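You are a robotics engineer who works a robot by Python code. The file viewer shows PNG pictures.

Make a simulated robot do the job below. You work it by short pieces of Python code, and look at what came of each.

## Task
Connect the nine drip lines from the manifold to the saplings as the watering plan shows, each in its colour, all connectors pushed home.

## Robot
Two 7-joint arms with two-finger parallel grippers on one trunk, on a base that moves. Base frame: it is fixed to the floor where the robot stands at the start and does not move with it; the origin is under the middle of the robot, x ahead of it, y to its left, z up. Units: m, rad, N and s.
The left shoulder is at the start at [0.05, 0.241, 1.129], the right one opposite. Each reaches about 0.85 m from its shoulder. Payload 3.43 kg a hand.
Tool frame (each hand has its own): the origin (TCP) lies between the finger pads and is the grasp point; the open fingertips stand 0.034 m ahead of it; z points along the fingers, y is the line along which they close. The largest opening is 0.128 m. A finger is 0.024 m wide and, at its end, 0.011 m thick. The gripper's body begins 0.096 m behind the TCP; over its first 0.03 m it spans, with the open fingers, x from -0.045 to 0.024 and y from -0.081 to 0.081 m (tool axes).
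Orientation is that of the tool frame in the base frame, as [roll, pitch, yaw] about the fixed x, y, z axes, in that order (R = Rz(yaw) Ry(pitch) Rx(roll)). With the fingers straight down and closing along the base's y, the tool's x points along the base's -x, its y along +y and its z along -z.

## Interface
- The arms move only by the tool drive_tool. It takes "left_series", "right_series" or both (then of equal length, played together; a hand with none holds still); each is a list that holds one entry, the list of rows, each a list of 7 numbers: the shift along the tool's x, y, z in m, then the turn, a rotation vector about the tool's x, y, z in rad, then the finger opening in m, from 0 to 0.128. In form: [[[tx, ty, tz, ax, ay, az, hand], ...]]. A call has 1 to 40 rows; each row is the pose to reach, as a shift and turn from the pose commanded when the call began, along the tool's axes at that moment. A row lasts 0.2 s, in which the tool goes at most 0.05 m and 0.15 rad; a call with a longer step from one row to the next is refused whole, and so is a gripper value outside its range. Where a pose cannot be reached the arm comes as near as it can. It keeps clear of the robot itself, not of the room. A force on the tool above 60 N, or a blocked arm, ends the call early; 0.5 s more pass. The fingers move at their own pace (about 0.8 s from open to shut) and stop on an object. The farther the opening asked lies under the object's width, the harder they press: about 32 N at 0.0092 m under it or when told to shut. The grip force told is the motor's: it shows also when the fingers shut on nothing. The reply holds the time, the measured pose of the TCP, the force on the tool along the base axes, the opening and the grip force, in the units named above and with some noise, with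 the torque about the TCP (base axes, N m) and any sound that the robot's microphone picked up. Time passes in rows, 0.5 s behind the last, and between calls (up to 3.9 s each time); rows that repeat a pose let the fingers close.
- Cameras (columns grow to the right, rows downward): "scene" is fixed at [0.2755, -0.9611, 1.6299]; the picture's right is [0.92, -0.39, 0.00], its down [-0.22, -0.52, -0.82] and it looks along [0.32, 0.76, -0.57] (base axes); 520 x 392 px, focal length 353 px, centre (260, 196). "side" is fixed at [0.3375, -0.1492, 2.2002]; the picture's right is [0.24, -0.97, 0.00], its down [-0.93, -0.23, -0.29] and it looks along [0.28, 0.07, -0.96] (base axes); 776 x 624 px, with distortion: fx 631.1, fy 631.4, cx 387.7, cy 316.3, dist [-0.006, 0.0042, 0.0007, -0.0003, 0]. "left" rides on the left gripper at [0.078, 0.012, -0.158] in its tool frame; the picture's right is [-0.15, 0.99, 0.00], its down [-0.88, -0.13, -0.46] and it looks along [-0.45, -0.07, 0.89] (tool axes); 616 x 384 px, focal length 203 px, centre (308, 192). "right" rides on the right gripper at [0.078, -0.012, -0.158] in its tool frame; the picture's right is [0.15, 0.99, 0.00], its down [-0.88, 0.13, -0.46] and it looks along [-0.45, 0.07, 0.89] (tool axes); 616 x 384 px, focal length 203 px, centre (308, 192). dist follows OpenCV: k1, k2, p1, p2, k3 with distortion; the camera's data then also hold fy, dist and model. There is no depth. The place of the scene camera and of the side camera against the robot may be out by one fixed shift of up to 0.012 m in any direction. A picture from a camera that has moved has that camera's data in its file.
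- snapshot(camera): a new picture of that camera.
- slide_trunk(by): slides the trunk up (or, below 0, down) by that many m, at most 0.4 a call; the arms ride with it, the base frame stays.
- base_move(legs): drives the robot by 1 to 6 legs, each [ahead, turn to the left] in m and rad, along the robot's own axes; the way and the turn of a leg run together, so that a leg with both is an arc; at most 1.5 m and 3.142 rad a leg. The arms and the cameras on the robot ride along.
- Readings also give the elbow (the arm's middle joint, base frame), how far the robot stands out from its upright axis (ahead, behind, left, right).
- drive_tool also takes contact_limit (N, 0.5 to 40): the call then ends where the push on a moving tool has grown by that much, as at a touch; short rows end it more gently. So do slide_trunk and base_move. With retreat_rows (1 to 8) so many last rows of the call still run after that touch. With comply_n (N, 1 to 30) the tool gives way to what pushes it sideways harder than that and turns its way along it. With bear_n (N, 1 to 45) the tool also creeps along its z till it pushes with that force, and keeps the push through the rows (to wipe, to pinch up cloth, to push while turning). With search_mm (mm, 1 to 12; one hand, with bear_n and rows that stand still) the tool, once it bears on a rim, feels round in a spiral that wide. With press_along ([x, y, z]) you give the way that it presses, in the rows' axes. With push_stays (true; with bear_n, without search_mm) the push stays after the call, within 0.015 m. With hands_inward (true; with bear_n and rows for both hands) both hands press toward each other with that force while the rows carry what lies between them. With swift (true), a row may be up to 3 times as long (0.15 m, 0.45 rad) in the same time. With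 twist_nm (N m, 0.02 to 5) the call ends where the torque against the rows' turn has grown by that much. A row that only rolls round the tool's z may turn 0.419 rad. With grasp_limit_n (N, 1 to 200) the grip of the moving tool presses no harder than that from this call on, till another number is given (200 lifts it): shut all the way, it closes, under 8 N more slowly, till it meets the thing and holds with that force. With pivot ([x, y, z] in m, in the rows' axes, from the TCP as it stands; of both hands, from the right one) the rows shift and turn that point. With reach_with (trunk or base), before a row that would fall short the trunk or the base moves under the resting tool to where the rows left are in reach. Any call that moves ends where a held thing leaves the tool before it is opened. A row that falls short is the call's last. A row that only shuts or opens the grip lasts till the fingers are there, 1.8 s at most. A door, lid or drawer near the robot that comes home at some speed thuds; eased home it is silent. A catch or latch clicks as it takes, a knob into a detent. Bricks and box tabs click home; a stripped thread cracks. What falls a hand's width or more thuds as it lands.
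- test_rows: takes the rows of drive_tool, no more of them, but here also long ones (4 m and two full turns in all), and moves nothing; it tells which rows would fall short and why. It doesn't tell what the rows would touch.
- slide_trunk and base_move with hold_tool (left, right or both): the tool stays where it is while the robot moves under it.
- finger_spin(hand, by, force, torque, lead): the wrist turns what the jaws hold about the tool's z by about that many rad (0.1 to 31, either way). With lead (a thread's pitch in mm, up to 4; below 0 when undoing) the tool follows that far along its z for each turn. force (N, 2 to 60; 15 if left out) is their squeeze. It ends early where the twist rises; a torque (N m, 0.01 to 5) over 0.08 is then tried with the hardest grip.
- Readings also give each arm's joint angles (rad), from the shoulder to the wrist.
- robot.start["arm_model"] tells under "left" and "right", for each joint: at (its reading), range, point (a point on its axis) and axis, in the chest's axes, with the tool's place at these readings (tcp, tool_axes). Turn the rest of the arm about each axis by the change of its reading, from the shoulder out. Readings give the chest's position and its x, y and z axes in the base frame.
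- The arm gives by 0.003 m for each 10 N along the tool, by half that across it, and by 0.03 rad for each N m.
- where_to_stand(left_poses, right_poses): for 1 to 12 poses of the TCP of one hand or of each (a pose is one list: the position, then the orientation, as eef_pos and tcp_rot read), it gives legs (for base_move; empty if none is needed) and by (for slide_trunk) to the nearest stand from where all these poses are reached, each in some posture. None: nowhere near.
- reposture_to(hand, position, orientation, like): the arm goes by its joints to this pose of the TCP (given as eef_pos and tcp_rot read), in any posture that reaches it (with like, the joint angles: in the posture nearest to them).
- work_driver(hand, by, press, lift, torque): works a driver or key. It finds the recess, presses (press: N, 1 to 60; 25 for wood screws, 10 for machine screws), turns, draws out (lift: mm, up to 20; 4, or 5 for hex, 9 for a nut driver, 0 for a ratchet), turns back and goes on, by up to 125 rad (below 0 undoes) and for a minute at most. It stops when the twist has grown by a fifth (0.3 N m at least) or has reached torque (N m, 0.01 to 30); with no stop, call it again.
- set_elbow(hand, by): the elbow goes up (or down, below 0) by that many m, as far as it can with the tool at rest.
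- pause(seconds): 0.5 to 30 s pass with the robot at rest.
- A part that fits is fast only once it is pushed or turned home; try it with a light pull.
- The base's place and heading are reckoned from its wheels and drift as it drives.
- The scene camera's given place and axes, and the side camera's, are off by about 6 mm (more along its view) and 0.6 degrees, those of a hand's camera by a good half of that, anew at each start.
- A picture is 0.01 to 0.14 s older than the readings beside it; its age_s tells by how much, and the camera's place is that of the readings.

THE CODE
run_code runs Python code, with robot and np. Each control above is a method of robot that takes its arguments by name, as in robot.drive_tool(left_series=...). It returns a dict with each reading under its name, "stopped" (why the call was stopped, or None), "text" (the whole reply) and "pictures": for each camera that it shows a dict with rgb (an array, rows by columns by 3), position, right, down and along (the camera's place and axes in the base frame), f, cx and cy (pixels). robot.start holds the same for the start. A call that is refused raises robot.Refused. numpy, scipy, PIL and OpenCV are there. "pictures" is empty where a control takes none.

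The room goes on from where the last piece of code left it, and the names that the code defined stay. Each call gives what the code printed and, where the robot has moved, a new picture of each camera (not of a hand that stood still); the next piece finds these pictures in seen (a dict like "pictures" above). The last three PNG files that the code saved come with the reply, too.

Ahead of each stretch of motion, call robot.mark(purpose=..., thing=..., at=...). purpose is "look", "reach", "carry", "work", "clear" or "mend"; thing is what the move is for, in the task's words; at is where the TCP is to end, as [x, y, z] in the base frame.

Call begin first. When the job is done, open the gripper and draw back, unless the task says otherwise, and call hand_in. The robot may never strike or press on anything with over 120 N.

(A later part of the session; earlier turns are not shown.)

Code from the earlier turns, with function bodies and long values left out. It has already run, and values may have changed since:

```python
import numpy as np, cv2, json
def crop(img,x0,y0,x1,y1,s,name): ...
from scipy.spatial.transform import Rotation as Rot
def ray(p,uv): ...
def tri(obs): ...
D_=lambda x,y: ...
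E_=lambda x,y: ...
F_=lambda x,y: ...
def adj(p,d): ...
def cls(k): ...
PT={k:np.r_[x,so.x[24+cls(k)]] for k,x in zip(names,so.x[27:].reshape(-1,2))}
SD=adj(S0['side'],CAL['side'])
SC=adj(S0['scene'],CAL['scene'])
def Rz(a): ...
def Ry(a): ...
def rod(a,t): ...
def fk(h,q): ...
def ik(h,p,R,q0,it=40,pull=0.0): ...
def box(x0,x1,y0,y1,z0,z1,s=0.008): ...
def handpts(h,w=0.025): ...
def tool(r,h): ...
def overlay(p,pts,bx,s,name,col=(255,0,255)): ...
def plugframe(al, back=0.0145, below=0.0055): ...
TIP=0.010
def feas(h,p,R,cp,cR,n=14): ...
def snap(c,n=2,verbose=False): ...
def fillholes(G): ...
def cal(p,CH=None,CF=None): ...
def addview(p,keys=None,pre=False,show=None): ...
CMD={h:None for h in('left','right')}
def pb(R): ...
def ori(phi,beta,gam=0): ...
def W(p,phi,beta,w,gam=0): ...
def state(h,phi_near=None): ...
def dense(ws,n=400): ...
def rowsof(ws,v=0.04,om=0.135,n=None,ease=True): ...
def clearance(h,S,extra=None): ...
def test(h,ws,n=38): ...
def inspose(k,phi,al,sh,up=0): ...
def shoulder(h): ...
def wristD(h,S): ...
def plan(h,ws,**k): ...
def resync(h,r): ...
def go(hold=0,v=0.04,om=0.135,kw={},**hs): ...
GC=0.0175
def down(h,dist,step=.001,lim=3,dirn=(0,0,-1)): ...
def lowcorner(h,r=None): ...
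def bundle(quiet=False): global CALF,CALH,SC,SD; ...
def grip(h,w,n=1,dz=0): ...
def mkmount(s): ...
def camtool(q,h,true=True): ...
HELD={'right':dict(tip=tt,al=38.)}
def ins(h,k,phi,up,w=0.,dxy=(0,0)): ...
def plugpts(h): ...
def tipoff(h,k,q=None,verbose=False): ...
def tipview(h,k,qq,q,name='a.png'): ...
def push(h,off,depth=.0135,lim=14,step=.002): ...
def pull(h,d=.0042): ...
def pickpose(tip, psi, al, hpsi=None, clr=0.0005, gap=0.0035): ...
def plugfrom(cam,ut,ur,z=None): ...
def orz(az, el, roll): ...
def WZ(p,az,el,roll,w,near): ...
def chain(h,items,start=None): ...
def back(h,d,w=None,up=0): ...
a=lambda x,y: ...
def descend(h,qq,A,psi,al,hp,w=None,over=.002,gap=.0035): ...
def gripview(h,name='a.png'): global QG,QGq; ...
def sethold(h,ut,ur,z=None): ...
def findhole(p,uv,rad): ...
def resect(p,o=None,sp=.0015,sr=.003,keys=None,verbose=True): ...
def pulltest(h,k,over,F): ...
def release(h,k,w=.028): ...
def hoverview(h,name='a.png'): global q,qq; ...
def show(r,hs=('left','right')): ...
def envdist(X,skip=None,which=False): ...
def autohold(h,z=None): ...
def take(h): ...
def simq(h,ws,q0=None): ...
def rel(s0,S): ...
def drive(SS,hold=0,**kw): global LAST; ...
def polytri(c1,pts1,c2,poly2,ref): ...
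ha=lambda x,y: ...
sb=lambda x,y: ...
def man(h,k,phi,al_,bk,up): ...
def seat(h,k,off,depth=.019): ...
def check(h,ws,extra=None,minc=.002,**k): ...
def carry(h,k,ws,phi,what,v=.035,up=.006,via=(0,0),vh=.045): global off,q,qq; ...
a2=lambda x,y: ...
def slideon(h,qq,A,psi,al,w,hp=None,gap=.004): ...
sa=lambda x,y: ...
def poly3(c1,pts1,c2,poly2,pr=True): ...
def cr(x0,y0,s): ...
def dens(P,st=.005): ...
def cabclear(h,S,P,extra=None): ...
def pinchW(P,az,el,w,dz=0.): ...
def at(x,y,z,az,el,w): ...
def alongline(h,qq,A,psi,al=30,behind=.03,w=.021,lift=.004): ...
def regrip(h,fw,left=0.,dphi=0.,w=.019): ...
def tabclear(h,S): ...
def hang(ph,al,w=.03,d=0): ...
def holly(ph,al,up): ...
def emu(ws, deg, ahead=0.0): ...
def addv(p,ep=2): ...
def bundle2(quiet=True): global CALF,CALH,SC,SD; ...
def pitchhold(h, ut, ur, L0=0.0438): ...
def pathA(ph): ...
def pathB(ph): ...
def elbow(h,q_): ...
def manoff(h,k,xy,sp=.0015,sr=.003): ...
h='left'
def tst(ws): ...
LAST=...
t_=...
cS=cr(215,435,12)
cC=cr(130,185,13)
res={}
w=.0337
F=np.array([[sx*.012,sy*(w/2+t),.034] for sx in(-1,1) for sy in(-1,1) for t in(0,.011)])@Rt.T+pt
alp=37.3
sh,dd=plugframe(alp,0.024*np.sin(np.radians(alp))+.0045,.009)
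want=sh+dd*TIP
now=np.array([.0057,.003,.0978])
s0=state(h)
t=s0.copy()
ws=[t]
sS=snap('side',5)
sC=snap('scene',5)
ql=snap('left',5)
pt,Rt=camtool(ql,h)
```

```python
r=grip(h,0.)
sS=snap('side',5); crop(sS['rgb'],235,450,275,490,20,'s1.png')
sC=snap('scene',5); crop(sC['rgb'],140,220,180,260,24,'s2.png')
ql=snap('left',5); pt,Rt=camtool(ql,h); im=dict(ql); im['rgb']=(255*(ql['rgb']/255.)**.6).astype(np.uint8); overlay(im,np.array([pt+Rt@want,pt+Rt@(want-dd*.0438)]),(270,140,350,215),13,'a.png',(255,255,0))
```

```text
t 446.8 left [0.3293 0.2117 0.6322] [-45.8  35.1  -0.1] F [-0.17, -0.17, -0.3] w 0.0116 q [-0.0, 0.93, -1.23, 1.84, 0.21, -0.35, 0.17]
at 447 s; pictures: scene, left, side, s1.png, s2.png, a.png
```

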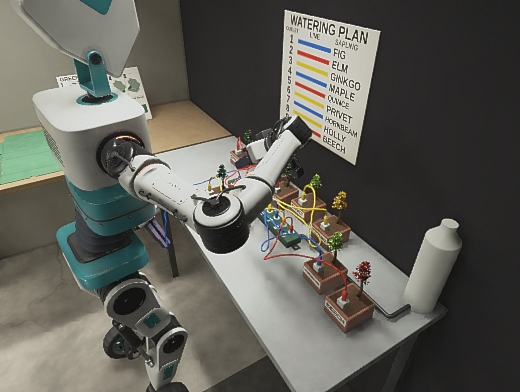

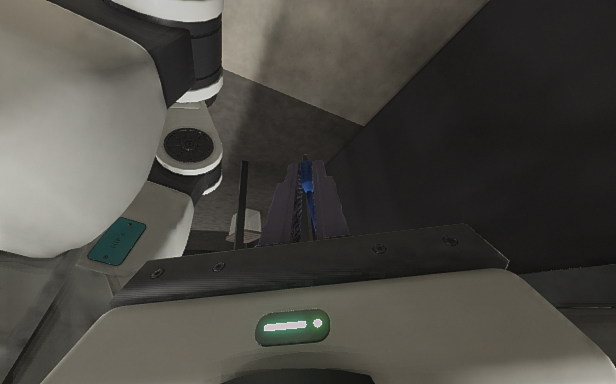

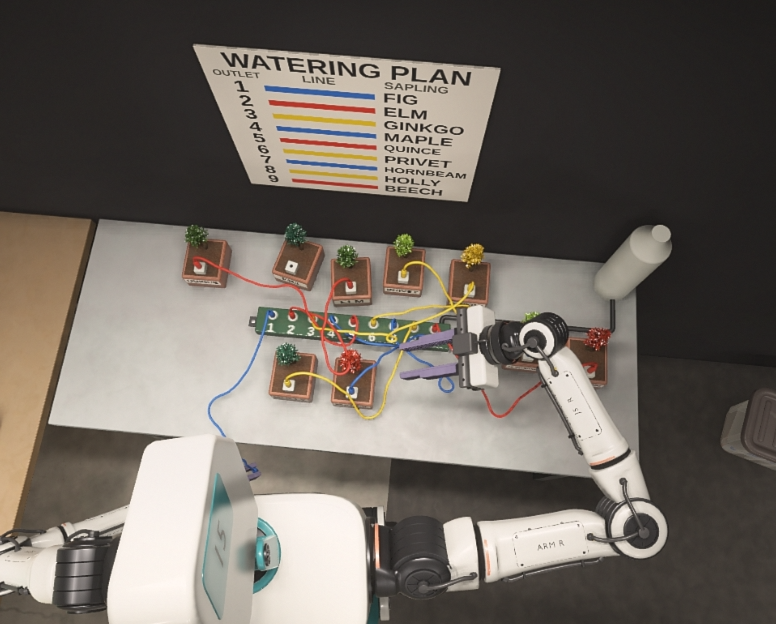

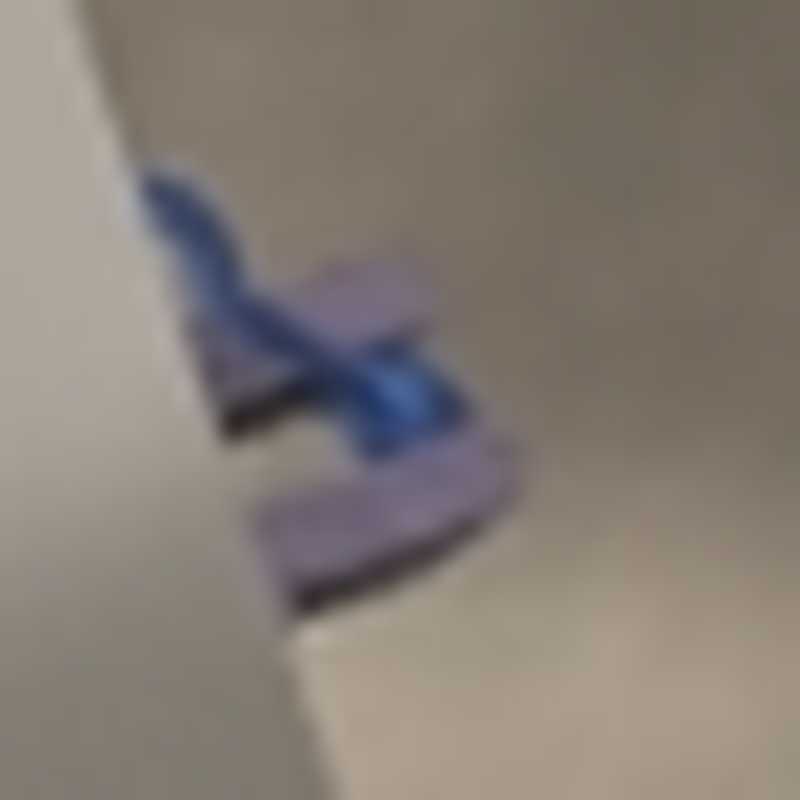

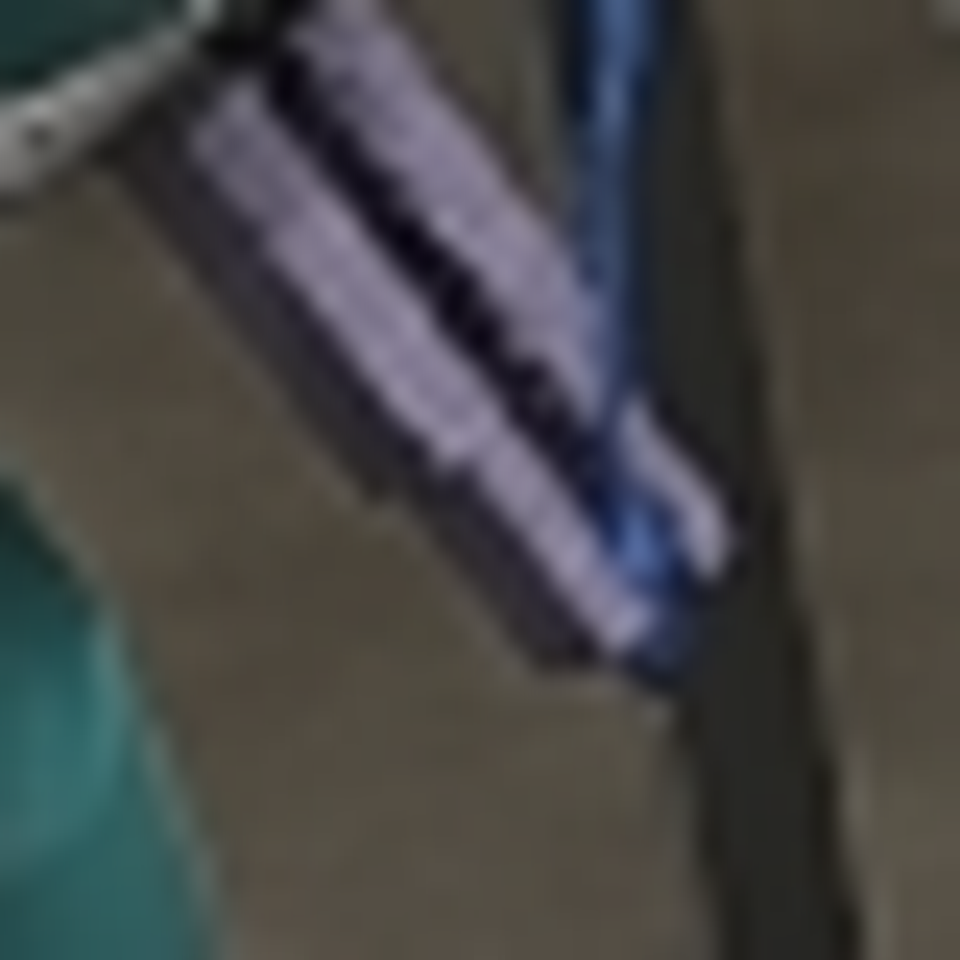

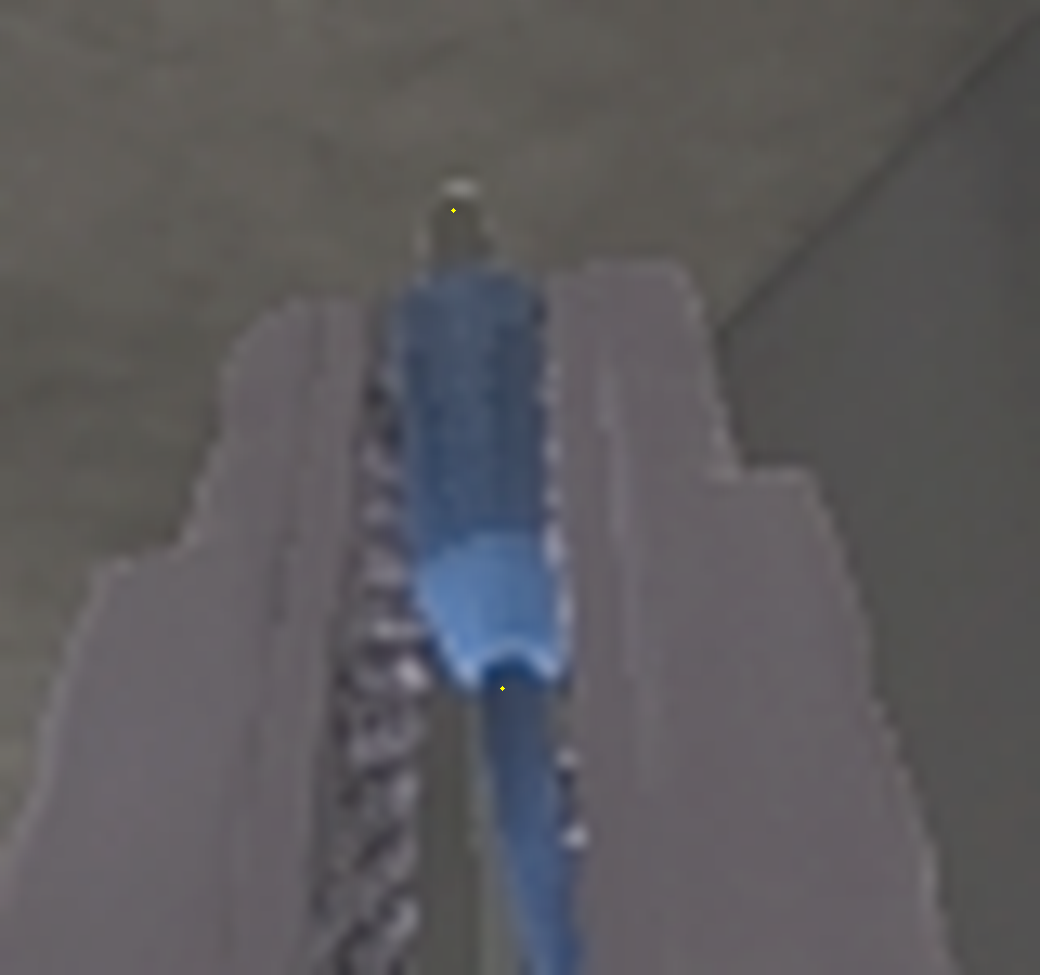

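```python
cA=cr(270,140,13)
def atdepth(cam,uv,X):
    d=ray(cam,uv); return cam['position']+d*((X-cam['position'])@d)
tw=atdepth(ql,cA(459,192),pt+Rt@want); rw=atdepth(ql,cA(515,678),pt+Rt@(want-dd*.0438))
tt=Rt.T@(tw-pt); rr=Rt.T@(rw-pt); d=tt-rr; print(tt,rr,np.linalg.norm(d),np.degrees(np.arctan2(d[0],d[2])))
HELD['left']=dict(tip=tt,al=37.5)
SKIP='fig'; s0=state(h); s0[6]=0
for ph in(-55,-48):
  for mids in ([W([.28,.34,.83],-50,35,0),W([.35,.42,.96],-58,36,0),W([.55,.37,1.03],-62,37,0),W([.72,.26,1.01],ph,37.5,0)],[W([.28,.34,.83],-54,30,0),W([.34,.42,.96],-62,28,0),W([.55,.37,1.03],-62,32,0),W([.72,.26,1.01],ph,37.5,0)]):
    ws=chain(h,[s0+np.r_[-.022,.04,.06,0,0,0,0]]+mids+[ins(h,'fig',ph,.035),ins(h,'fig',ph,.007)])
    print(ph,'tab',tabclear(h,plan(h,ws)),end=' '); check(h,ws,extra=plugpts(h)); print('   home',clearance(h,[ins(h,'fig',ph,-.011,w=.024)]),tst(ws+chain(h,[ins(h,'fig',ph,-.018)],ws[-1])))
    Q=simq(h,ws); print(np.round(Q[::4],2))
```

```text
[0.014  0.0007 0.0521] [-0.0132  0.0011  0.0172] 0.04430236103855459 37.9919614394237
-55 tab 0.026 left rows 26 wristD [0.27, 0.562] clear (0.007, 's_fig', 24) | every row is in reach
   home (0.0048, 's_fig', 0) every row is in reach
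[[-0.02  0.98 -1.22  1.89  0.21 -0.35  0.18  0.  ]
 [-0.05  1.52 -1.16  2.26  0.32 -0.2   0.23  0.  ]
 [-0.48  2.33 -0.76  2.32  0.8   0.45  0.08  0.  ]
 [-0.39  2.56 -0.46  2.09  0.44  0.73  0.79  0.  ]
 [-0.65  2.56  0.1   1.76  0.18  0.75  1.35  0.  ]
 [-1.15  2.57  0.85  1.44 -0.55  0.7   2.17  0.  ]
 [-1.15  2.57  0.81  1.62 -0.68  0.36  2.33  0.11]]
-55 tab 0.026 left rows 27 wristD [0.259, 0.562] clear (0.007, 's_fig', 25) | every row is in reach
   home (0.0048, 's_fig', 0) every row is in reach
[[-0.02  0.98 -1.22  1.89  0.21 -0.35  0.18  0.  ]
 [ 0.05  1.5  -1.24  2.27  0.45 -0.28  0.09  0.  ]
 [ 0.18  2.01 -1.02  2.37  2.08 -0.4  -1.35  0.  ]
 [ 0.23  1.88 -0.47  2.17  2.18 -0.95 -1.14  0.  ]
 [-0.75  2.14  0.55  1.83  2.44 -0.88 -1.09  0.  ]
 [-1.1   2.5   0.82  1.49  2.59 -0.74 -1.01  0.  ]
 [-1.15  2.57  0.85  1.6   2.43 -0.41 -0.79  0.1 ]]
-48 tab 0.026 left rows 26 wristD [0.27, 0.545] clear (0.007, 's_fig', 24) | every row is in reach
   home (0.0049, 's_fig', 0) every row is in reach
[[-0.02  0.98 -1.22  1.89  0.21 -0.35  0.18  0.  ]
 [-0.05  1.52 -1.16  2.26  0.32 -0.2   0.23  0.  ]
 [-0.48  2.33 -0.76  2.32  0.8   0.45  0.08  0.  ]
 [-0.39  2.56 -0.46  2.09  0.44  0.73  0.79  0.  ]
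 [-0.65  2.56  0.1   1.76  0.18  0.75  1.35  0.  ]
 [-1.12  2.57  0.83  1.49 -0.63  0.61  2.34  0.  ]
 [-1.15  2.57  0.81  1.65 -0.86  0.32  2.59  0.11]]
-48 tab 0.026 left rows 27 wristD [0.259, 0.545] clear (0.007, 's_fig', 25) | every row is in reach
   home (0.0049, 's_fig', 0) every row is in reach
[[-0.02  0.98 -1.22  1.89  0.21 -0.35  0.18  0.  ]
 [ 0.05  1.5  -1.24  2.27  0.45 -0.28  0.09  0.  ]
 [ 0.18  2.01 -1.02  2.37  2.08 -0.4  -1.35  0.  ]
 [ 0.23  1.88 -0.47  2.17  2.18 -0.95 -1.14  0.  ]
 [-0.75  2.14  0.55  1.84  2.43 -0.88 -1.09  0.  ]
 [-1.06  2.5   0.77  1.55  2.56 -0.65 -0.9   0.  ]
 [-1.15  2.57  0.86  1.63  2.27 -0.37 -0.53  0.09]]
at 447 s; pictures: scene, side
```

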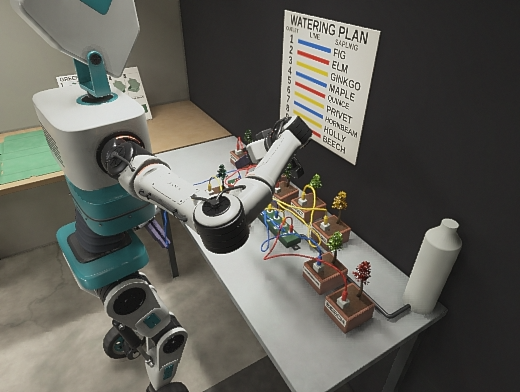

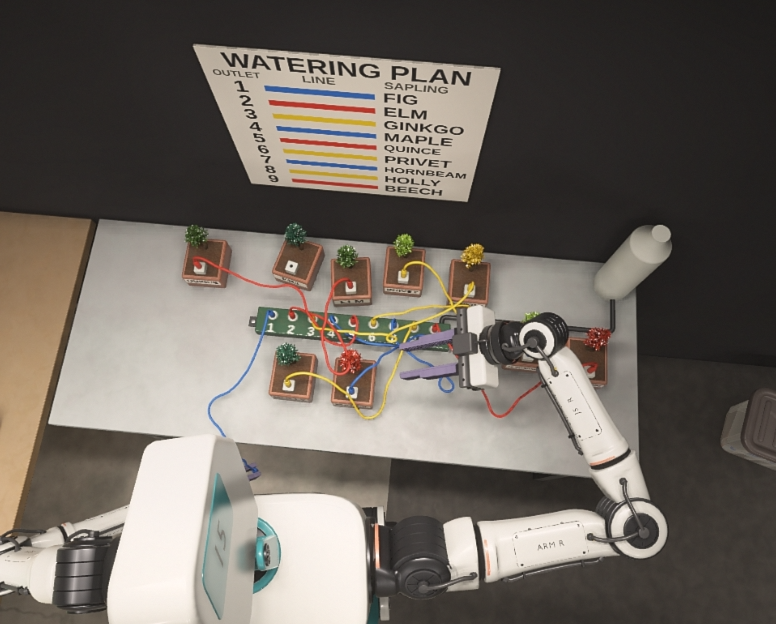

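```python
ph=-54
wsA=chain(h,[s0+np.r_[-.022,.04,.06,0,0,0,0],W([.285,.345,.81],-50,36,0),W([.325,.39,.90],-55,38,0),W([.47,.385,.96],-60,38,0)])
wsB=chain(h,[W([.62,.33,1.01],-60,38,0),W([.725,.255,1.005],ph,37.5,0),ins(h,'fig',ph,.035),ins(h,'fig',ph,.007)],wsA[-1])
print('tab',tabclear(h,plan(h,wsA))); print(np.round(simq(h,wsA+wsB)[::3],2))
if check(h,wsA+wsB,extra=plugpts(h)) and tabclear(h,plan(h,wsA))>.015:
    robot.mark(purpose='carry',thing='blue line from outlet 1 to FIG',at=ins(h,'fig',ph,-.01)[:3].tolist())
    r=go(left=wsA); print(r['left_elbow'])
    s=snap('side',3); crop(s['rgb'],60,210,420,500,4,'s1.png')
```

```text
tab 0.026
[[-0.02  0.98 -1.22  1.89  0.21 -0.35  0.18  0.  ]
 [-0.05  1.36 -1.17  2.17  0.28 -0.26  0.23  0.  ]
 [-0.74  2.02 -0.59  2.28  1.29  0.28 -0.53  0.  ]
 [-0.67  2.54 -0.63  2.24  0.99  0.68  0.05  0.  ]
 [-0.63  2.56 -0.28  2.03  0.62  0.64  0.69  0.  ]
 [-0.72  2.56  0.1   1.79  0.28  0.66  1.26  0.  ]
 [-1.03  2.57  0.63  1.5  -0.26  0.67  1.88  0.  ]
 [-1.15  2.57  0.87  1.56 -0.7   0.49  2.35  0.07]
 [-1.15  2.57  0.79  1.64 -0.69  0.33  2.34  0.12]]
left rows 25 wristD [0.291, 0.559] clear (0.007, 's_fig', 23) | every row is in reach
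t 451.0 left [0.4692 0.386  0.9637] [-59.9  37.8  -0.3] F [-1.0, 0.8, 0.0] w 0.0116 q [-0.61, 2.52, -0.21, 2.0, 0.48, 0.63, 0.85]
[0.2475, 0.4783, 1.4061]
at 451 s; pictures: scene, left, side, s1.png
```

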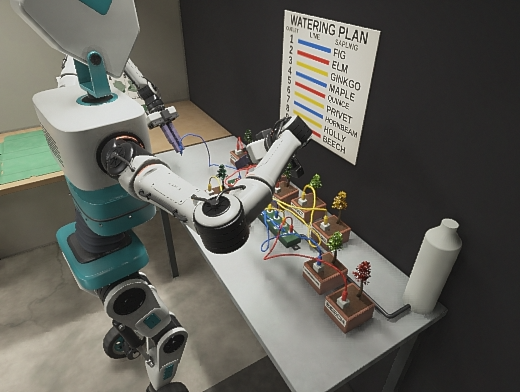

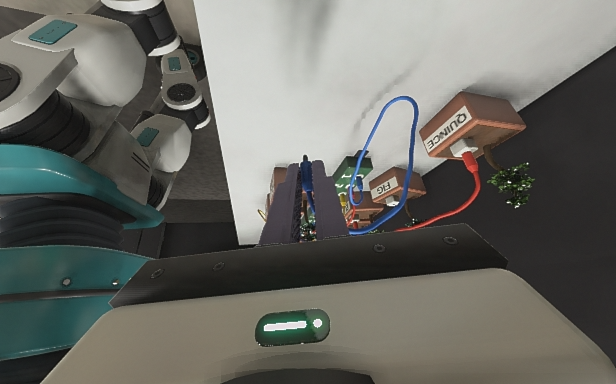

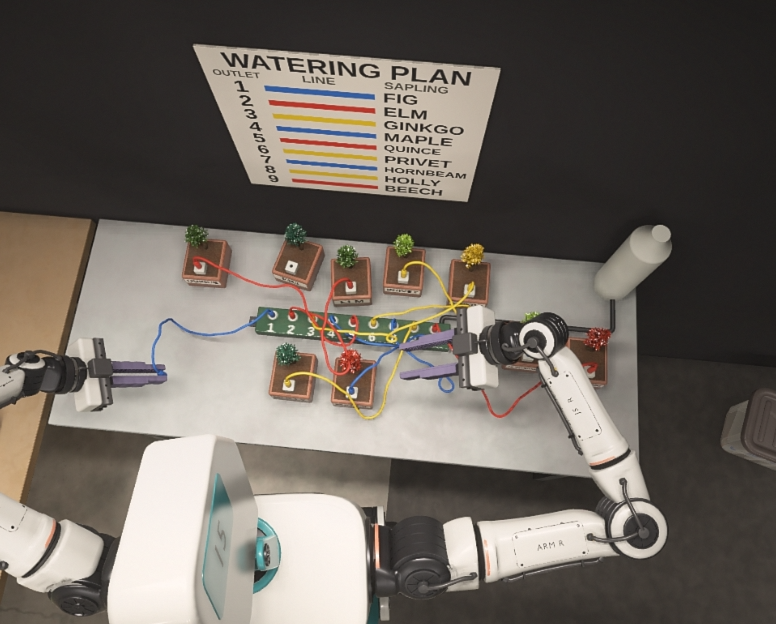

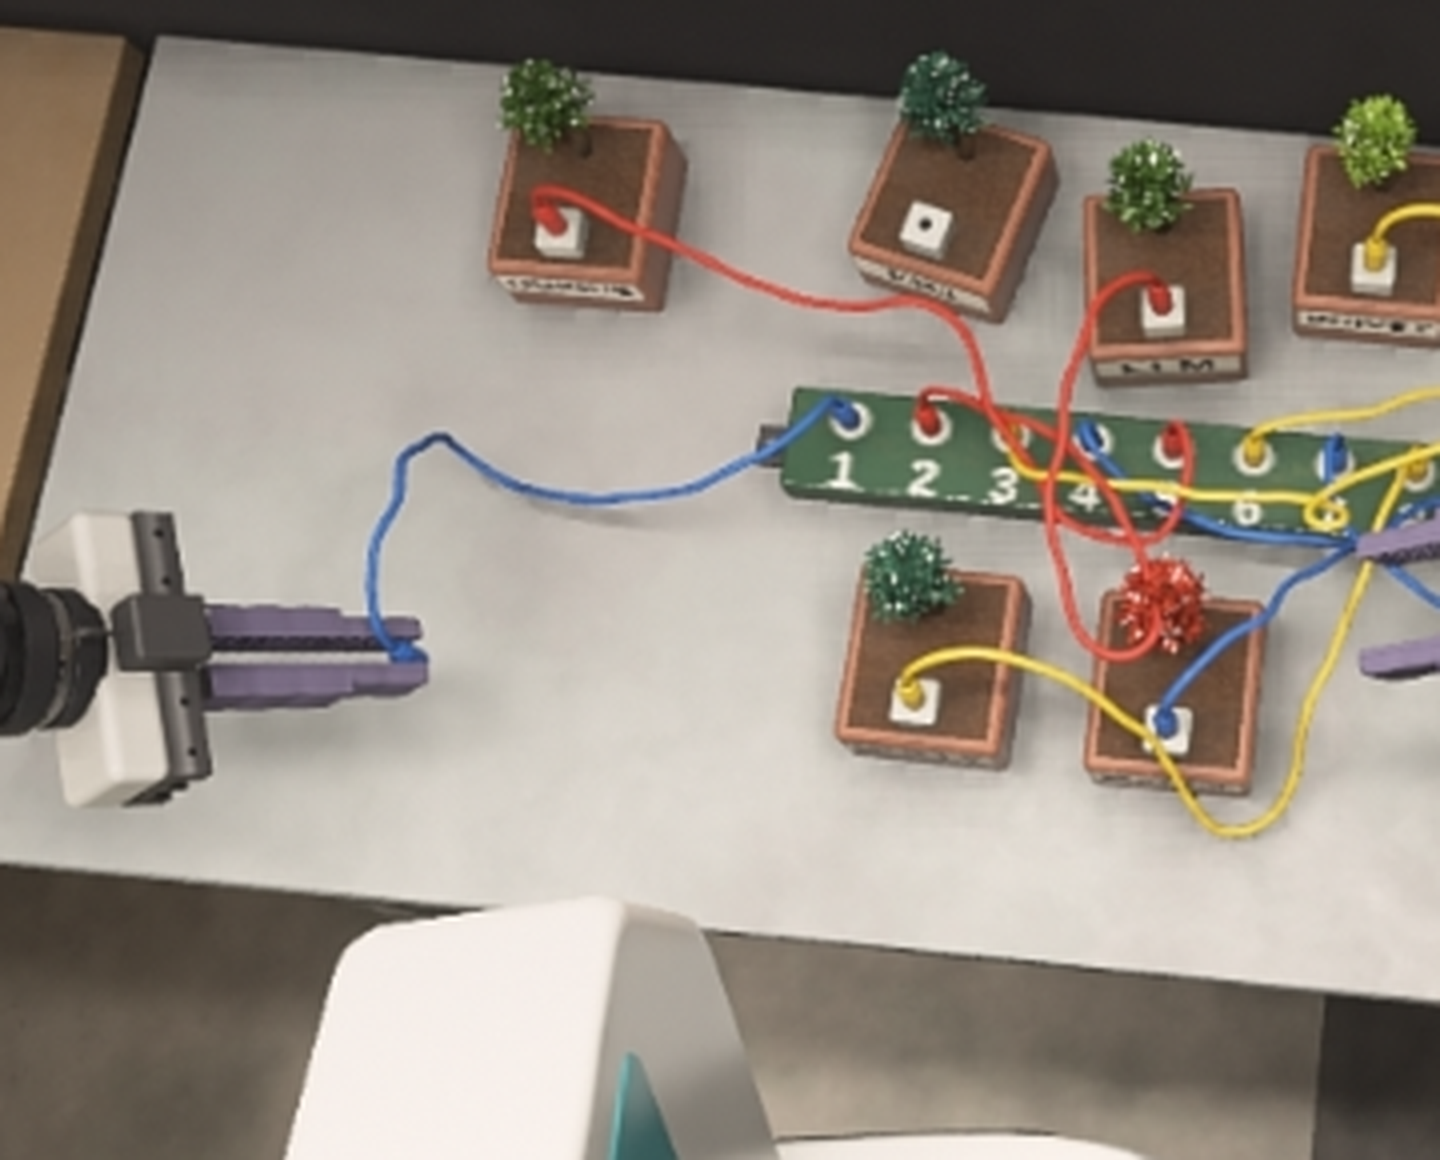

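```python
wsB=chain(h,wsB)
check(h,wsB,extra=plugpts(h)); print(tst(wsB+chain(h,[ins(h,'fig',ph,-.02)],wsB[-1])))
print(robot.start['arm_model']['left'])
print(np.round(simq(h,wsB)[::2],2)); print(LAST['chest position'])
```

```text
left rows 13 wristD [0.371, 0.56] clear (0.007, 's_fig', 11) | left hand would fall short: row 8, 9, 10, 11, 12, 13 (row 8: joint 1, 2 at its end (1 is at the shoulder); short by 0.016 m and 0.017 rad; another posture of the arm reaches the last pose; with reach_with the robot looks for a place from which the rows are in reach)
left hand would fall short: row 8, 9, 10, 11, 12, 13 (row 8: joint 1, 2 at its end (1 is at the shoulder); short by 0.034 m and 0.035 rad; another posture of the arm reac
{'at': [2.23577, 0.43249, -1.23412, 1.70327, -0.81489, 2.00992, -1.58493], 'range': [[-1.15192, 2.96706], [-0.40143, 2.56563], [-2.56563, 2.56563], [0.03491, 2.51327], [-2.86234, 2.86234], [-2.00713, 2.00713], [-3.00197, 3.00197]], 'point': [[0.05, 0.1768, 0.0], [0.05, 0.2412, 0.0], [0.1164, 0.2801, 0.0521], [0.2736, 0.354, 0.1837], [0.2893, 0.2732, 0.2371], [0.2918, 0.0886, 0.3239], [0.2918, 0.0886, 0.2689]], 'axis': [[0.0, -1.0, 0.0], [-0.617, 0.0, 0.7869], [-0.7144, -0.4192, -0.5602], [0.6914, -0.2999, -0.6573], [-0.0123, 0.9047, -0.4258], [0.9999, 0.0143, 0.0016], [-0.0016, 0.0006, 1.0]], 'slides': [False, False, False, False, False, False, False], 'tcp': [0.2921, 0.0884, 0.0879], 'tool_axes': [[-1.0, -0.0001, -0.0016], [-0.0001, 1.0, -0.0006], [0.0016, -0.0006, -1.0]]}
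[[-0.63  2.53 -0.17  1.97  0.47  0.63  0.9   0.  ]
 [-0.69  2.56  0.03  1.84  0.33  0.65  1.18  0.  ]
 [-0.83  2.56  0.32  1.65  0.07  0.67  1.53  0.  ]
 [-1.07  2.57  0.7   1.48 -0.35  0.68  1.96  0.  ]
 [-1.15  2.57  0.87  1.51 -0.65  0.56  2.3   0.04]
 [-1.15  2.57  0.85  1.6  -0.73  0.4   2.39  0.1 ]
 [-1.15  2.57  0.79  1.64 -0.69  0.33  2.34  0.12]]
[0.1653, 0.0118, 1.212]
at 451 s; pictures: scene, side
```

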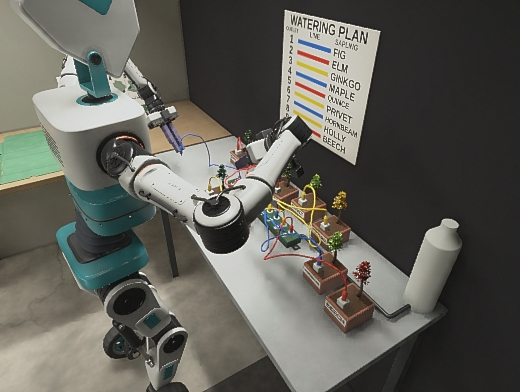

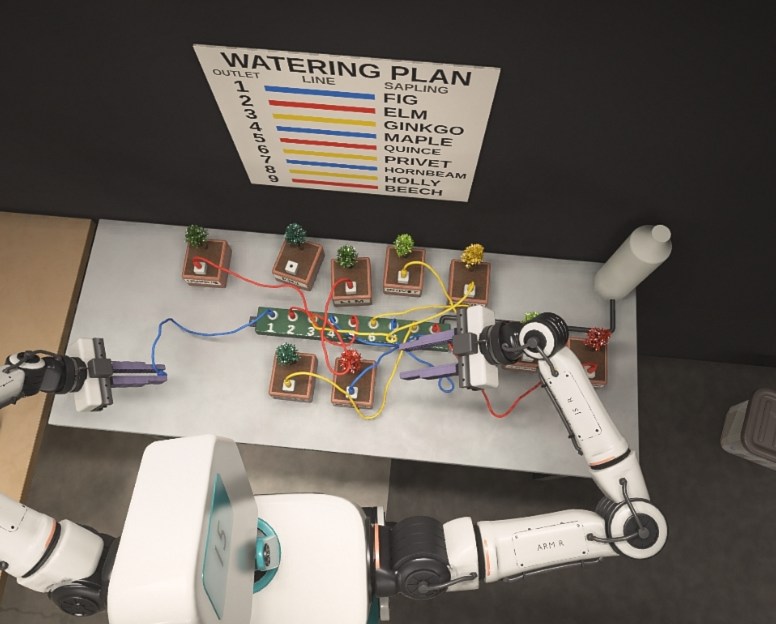

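```python
C=np.array(LAST['chest axes']).T; cp=np.array(LAST['chest position']); q0=np.array(LAST['left_joint angles'])
for tgt in(W([.55,.37,1.02],-60,38,0),W([.62,.33,1.04],-60,38,0),W([.50,.39,1.0],-60,38,0)):
  for seed in([1.2,1.0,-1.5,1.8,-1.0,.7,2.2],[.6,1.2,-1.2,1.8,-1.0,.7,2.0],[1.6,1.2,-2.0,1.8,-.5,.6,1.8]):
    q1,e=ik(h,C.T@(tgt[:3]-cp),C.T@ori(*tgt[3:6]),np.array(seed,float),pull=0.)
    P=[]
    for f in np.linspace(0,1,7):
        x_,Rc,_,_=fk(h,q0+(q1-q0)*f); P.append(np.r_[cp+C@x_,np.round(pb(C@Rc))])
    print(tgt[:3],np.round(q1,2),round(e,4),np.round(elbow(h,q1)[0],3)); print(np.round(P,2)[1:-1].tolist())
```

```text
[0.55 0.37 1.02] [ 1.51  1.21 -1.52  1.8  -1.1   1.11  2.28] 0.0 [0.185 0.565 1.205]
[[0.45, 0.45, 1.02, -52.0, 43.0, 3.0], [0.43, 0.48, 1.03, -44.0, 49.0, -0.0], [0.43, 0.47, 1.02, -38.0, 54.0, -7.0], [0.46, 0.43, 1.01, -39.0, 55.0, -12.0], [0.5, 0.39, 1.0, -49.0, 50.0, -9.0]]
[0.55 0.37 1.02] [ 1.15  1.17 -1.07  1.8  -1.24  1.24  2.34] 0.0 [0.187 0.561 1.165]
[[0.45, 0.43, 1.01, -54.0, 44.0, 1.0], [0.43, 0.45, 1.03, -49.0, 49.0, -2.0], [0.43, 0.45, 1.02, -46.0, 52.0, -7.0], [0.45, 0.43, 1.01, -47.0, 52.0, -10.0], [0.49, 0.4, 1.0, -53.0, 47.0, -8.0]]
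[0.55 0.37 1.02] [ 2.02  1.15 -2.15  1.8  -0.88  0.94  2.15] 0.0002 [0.189 0.56  1.263]
[[0.44, 0.48, 1.02, -48.0, 43.0, 5.0], [0.42, 0.51, 1.03, -35.0, 52.0, 0.0], [0.43, 0.48, 1.01, -25.0, 59.0, -13.0], [0.47, 0.42, 1.0, -27.0, 61.0, -21.0], [0.52, 0.37, 1.0, -44.0, 54.0, -13.0]]
[0.62 0.33 1.04] [ 1.57  0.95 -1.52  1.61 -1.12  1.11  2.37] 0.0 [0.261 0.545 1.212]
[[0.46, 0.46, 1.02, -50.0, 44.0, 4.0], [0.44, 0.49, 1.03, -40.0, 53.0, -1.0], [0.46, 0.47, 1.01, -31.0, 58.0, -12.0], [0.5, 0.43, 1.0, -33.0, 58.0, -19.0], [0.56, 0.37, 1.01, -46.0, 52.0, -13.0]]
[0.62 0.33 1.04] [ 1.28  0.91 -1.12  1.61 -1.32  1.28  2.43] 0.0 [0.265 0.538 1.162]
[[0.46, 0.44, 1.02, -53.0, 45.0, 2.0], [0.45, 0.47, 1.03, -46.0, 52.0, -2.0], [0.45, 0.46, 1.02, -41.0, 56.0, -9.0], [0.49, 0.42, 1.0, -42.0, 55.0, -14.0], [0.55, 0.38, 1.01, -50.0, 49.0, -10.0]]
[0.62 0.33 1.04] [ 1.98  0.89 -2.1   1.61 -0.78  0.9   2.19] 0.0 [0.263 0.534 1.285]
[[0.45, 0.49, 1.02, -45.0, 45.0, 5.0], [0.44, 0.52, 1.02, -29.0, 56.0, -4.0], [0.47, 0.48, 1.0, -14.0, 63.0, -23.0], [0.53, 0.41, 0.99, -16.0, 63.0, -32.0], [0.58, 0.34, 1.01, -40.0, 56.0, -19.0]]
[0.5  0.39 1.  ] [ 1.43  1.38 -1.5   1.91 -1.09  1.09  2.19] 0.0 [0.132 0.567 1.202]
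[[0.44, 0.45, 1.01, -53.0, 41.0, 3.0], [0.42, 0.47, 1.03, -47.0, 46.0, 1.0], [0.41, 0.46, 1.02, -42.0, 51.0, -4.0], [0.42, 0.44, 1.0, -43.0, 51.0, -8.0], [0.46, 0.41, 0.99, -50.0, 48.0, -7.0]]
[0.5  0.39 1.  ] [ 1.05  1.35 -1.06  1.91 -1.16  1.16  2.23] 0.0 [0.131 0.566 1.178]
[[0.45, 0.43, 1.01, -55.0, 42.0, 1.0], [0.43, 0.45, 1.02, -51.0, 46.0, -1.0], [0.42, 0.44, 1.02, -48.0, 49.0, -5.0], [0.43, 0.43, 1.01, -49.0, 49.0, -7.0], [0.45, 0.41, 1.0, -54.0, 45.0, -6.0]]
[0.5  0.39 1.  ] [ 2.02  1.34 -2.17  1.91 -0.96  0.97  2.11] 0.0 [0.136 0.566 1.24 ]
[[0.44, 0.48, 1.02, -49.0, 41.0, 5.0], [0.4, 0.5, 1.03, -39.0, 49.0, 2.0], [0.4, 0.48, 1.01, -31.0, 56.0, -8.0], [0.43, 0.43, 0.99, -33.0, 58.0, -14.0], [0.47, 0.39, 0.99, -47.0, 52.0, -10.0]]
at 451 s; pictures: none, as the robot has not moved
```

```python
tgt=W([.62,.33,1.04],-60,38,0)
rpy=Rot.from_matrix(ori(*tgt[3:6])).as_euler('xyz')
r=robot.reposture_to(hand='left',position=tgt[:3].tolist(),orientation=rpy.tolist(),like=[1.28,.91,-1.12,1.61,-1.32,1.28,2.43])
LAST=r; resync('left',r); CMD['left'][6]=0.; show(r,['left']); print(r['left_elbow'],r['left_finger_force'],state(h))
wsB=chain(h,[W([.725,.255,1.01],ph,37.5,0),ins(h,'fig',ph,.035),ins(h,'fig',ph,.008)])
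check(h,wsB,extra=plugpts(h)); print(tst(wsB+chain(h,[ins(h,'fig',ph,-.02)],wsB[-1])))
s=snap('side',3); crop(s['rgb'],60,190,420,480,4,'s1.png')
ql=snap('left',3); crop(ql['rgb'],0,0,616,384,2.4,'left.png')
```

```text
t 455.7 left [0.6185 0.3305 1.0405] [-59.9  38.1   0.1] F [0.0, 0.4, -0.1] w 0.0115 q [1.28, 0.92, -1.12, 1.62, -1.32, 1.27, 2.43]
[0.2633, 0.5395, 1.1642] 31.8 [  0.6185   0.3305   1.0405 300.092   38.1017   0.1485   0.    ]
left rows 9 wristD [0.454, 0.56] clear (0.0072, 'c_fig', 6) | every row is in reach
every row is in reach
at 456 s; pictures: scene, left, side, s1.png, left.png
```

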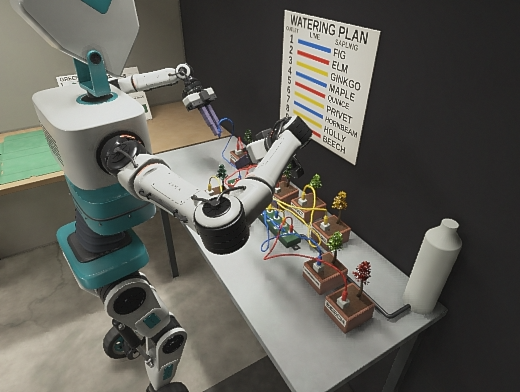

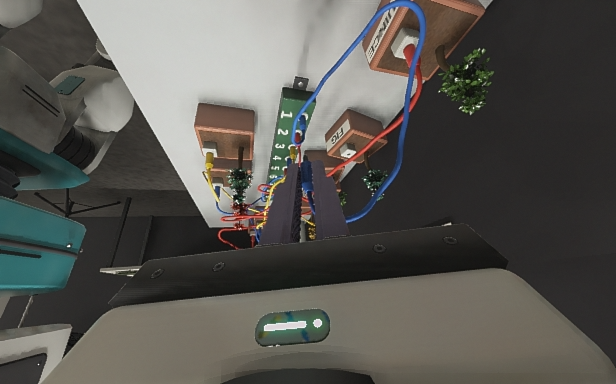

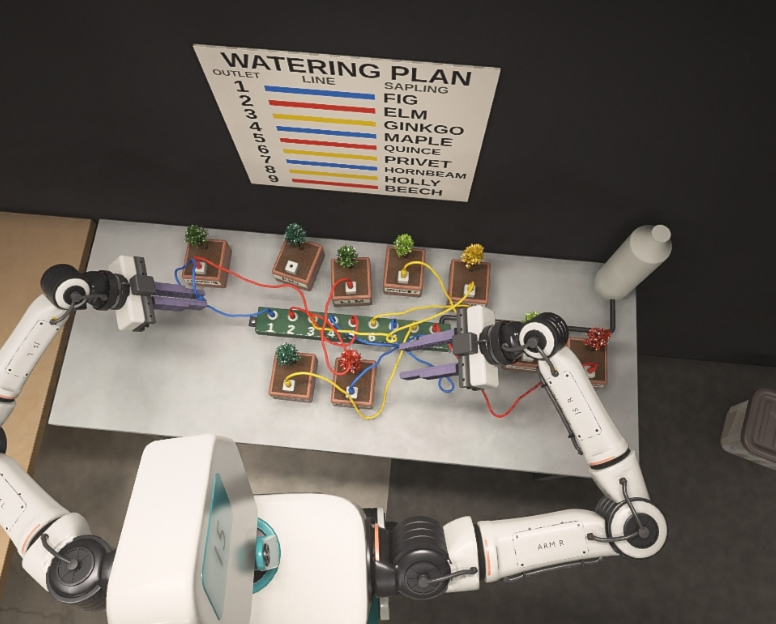

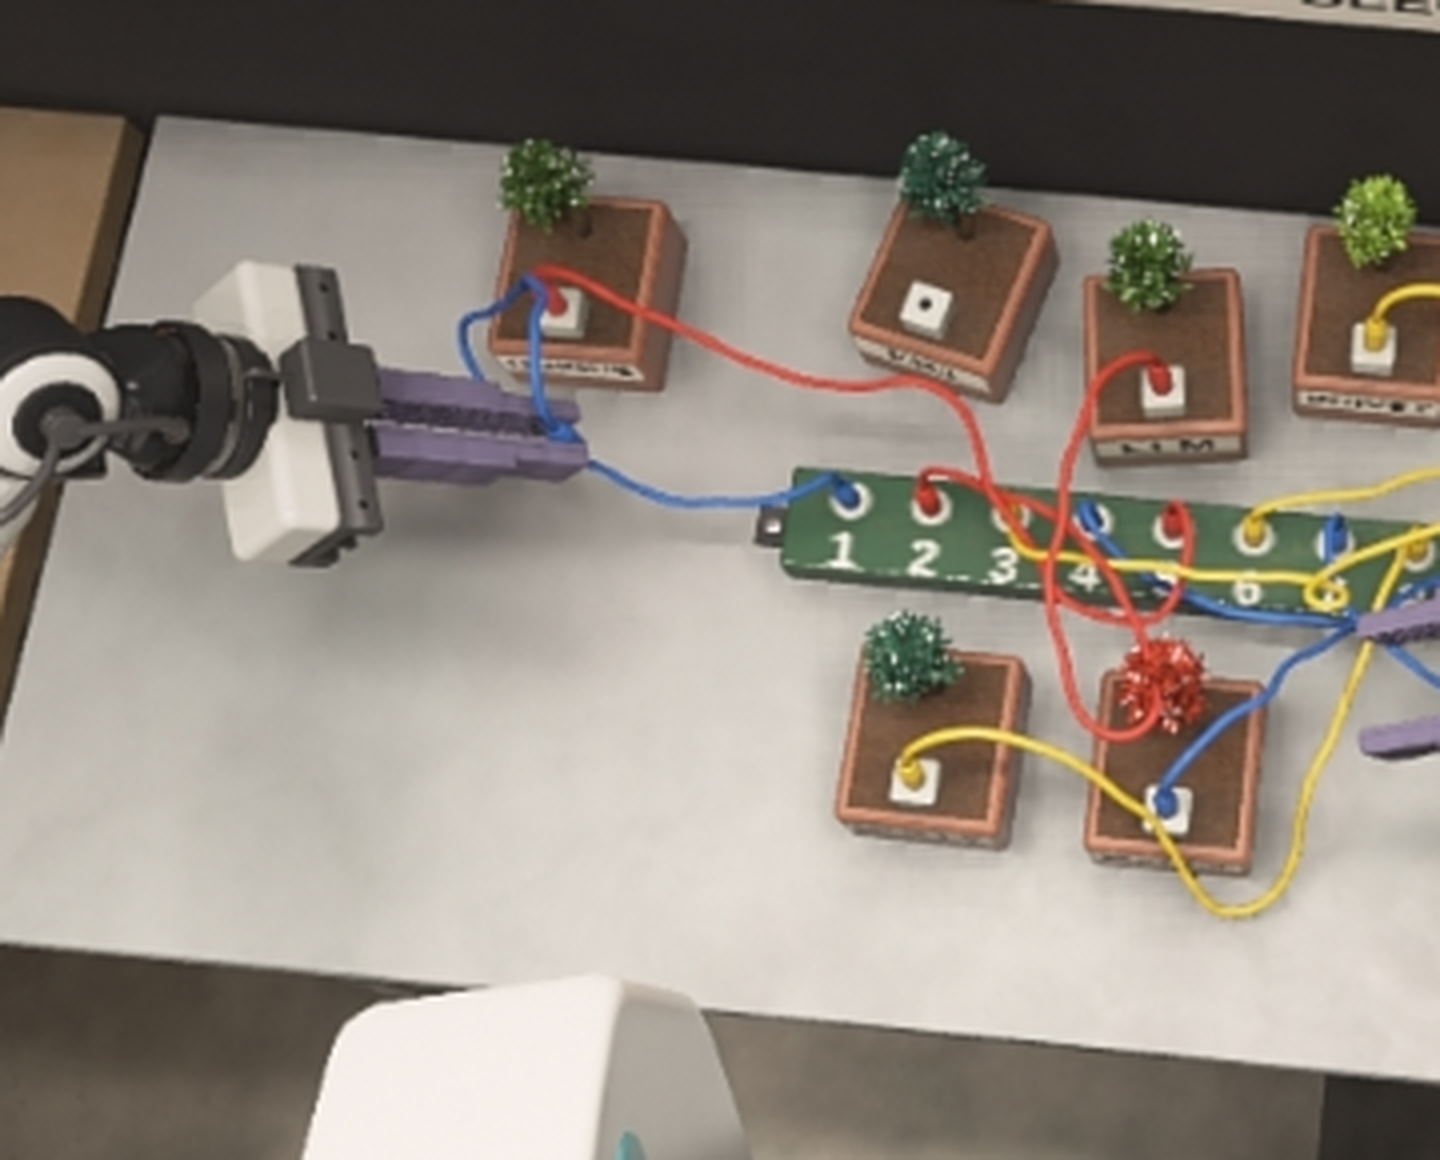

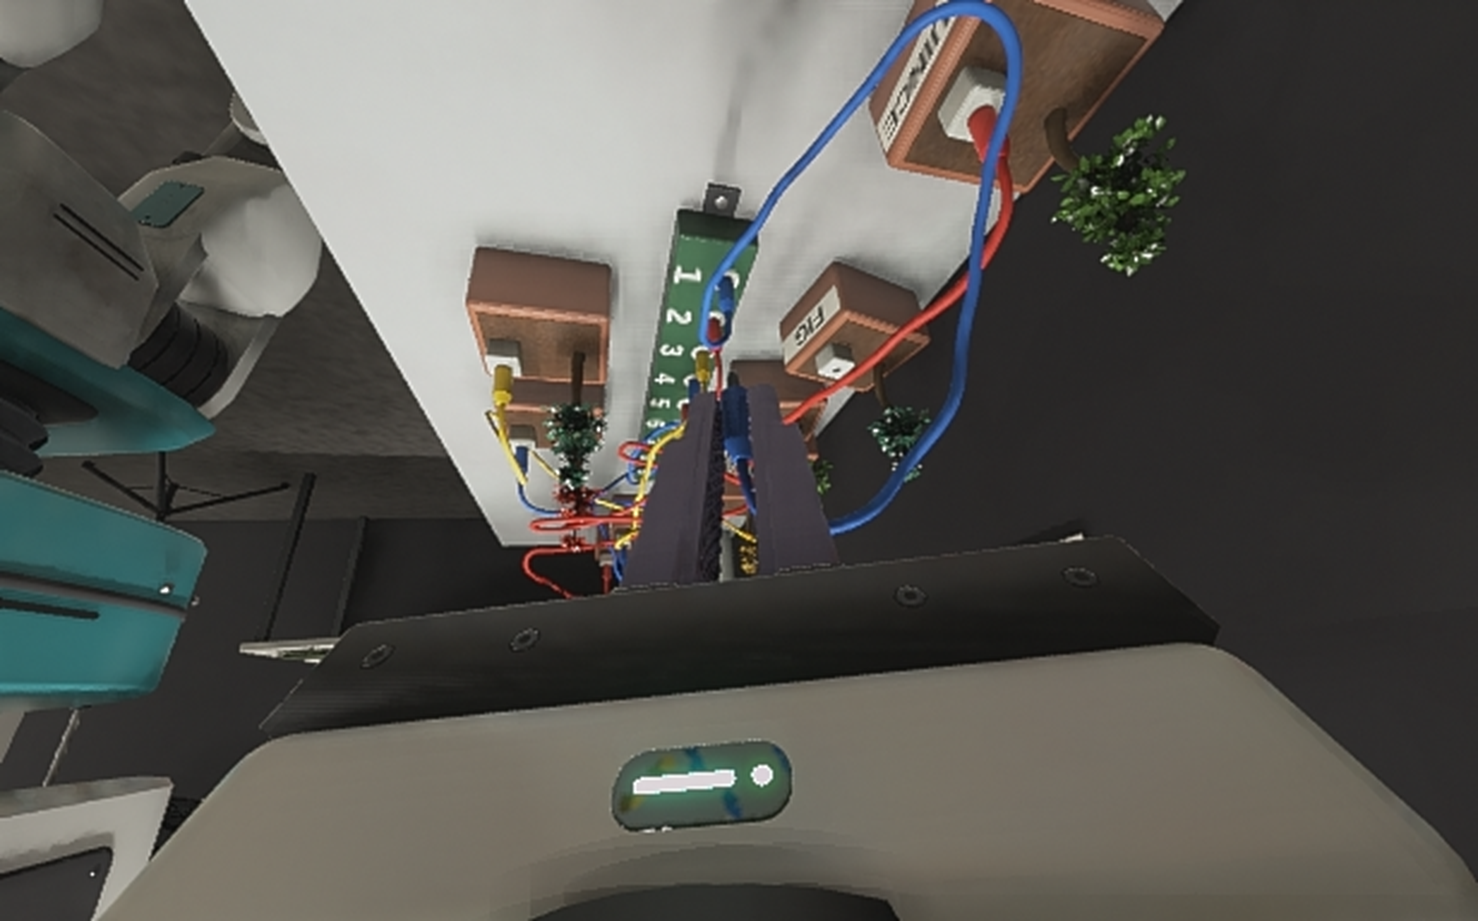

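```python
ql=snap('left',4); overlay(ql,np.array([PT['fig'],PT['o1'],PT['quince'],PT['holly']]),(320,125,380,175),16,'a.png',(255,255,0))
try:
    q2,d,o=resect(ql); print(d,o)
except Exception as e: print(e)
s=snap('side',4); pt,Rt=camtool(ql,h); w=.0116
F=np.array([[sx*.012,sy*(w/2+t),.034] for sx in(-1,1) for sy in(-1,1) for t in(0,.011)]+[HELD[h]['tip']])@Rt.T+pt
overlay(dict(SD,rgb=s['rgb']),F,(175,275,225,320),20,'s1.png',(255,255,0))
for p_ in(-54,-48,-42):
    w_=chain(h,[W([.725,.255,1.01],p_,37.5,0),ins(h,'fig',p_,.035),ins(h,'fig',p_,.008)]); check(h,w_); print(np.round(simq(h,w_)[-1],2))
```

```text
left before {'fig': (1.1, -0.5)} 
 d [-0.0008 -0.0009  0.0002 -0.001   0.0005 -0.0018] rms after 0.06
[-0.0008 -0.0009  0.0002 -0.001   0.0005 -0.0018] {'fig': array([348.7478, 154.4595])}
left rows 9 wristD [0.454, 0.56] clear (0.0072, 'c_fig', 6) | every row is in reach
[ 1.27  0.28 -1.27  0.96 -1.51  1.05  2.43  0.  ]
left rows 9 wristD [0.451, 0.546] clear (0.008, 'c_fig', 6) | every row is in reach
[ 1.27  0.32 -1.29  1.07 -1.6   1.    2.62  0.  ]
left rows 9 wristD [0.449, 0.532] clear (0.009, 'c_fig', 6) | every row is in reach
[ 1.26  0.35 -1.31  1.16 -1.71  0.96  2.82  0.  ]
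at 456 s; pictures: scene, side, a.png, s1.png
```

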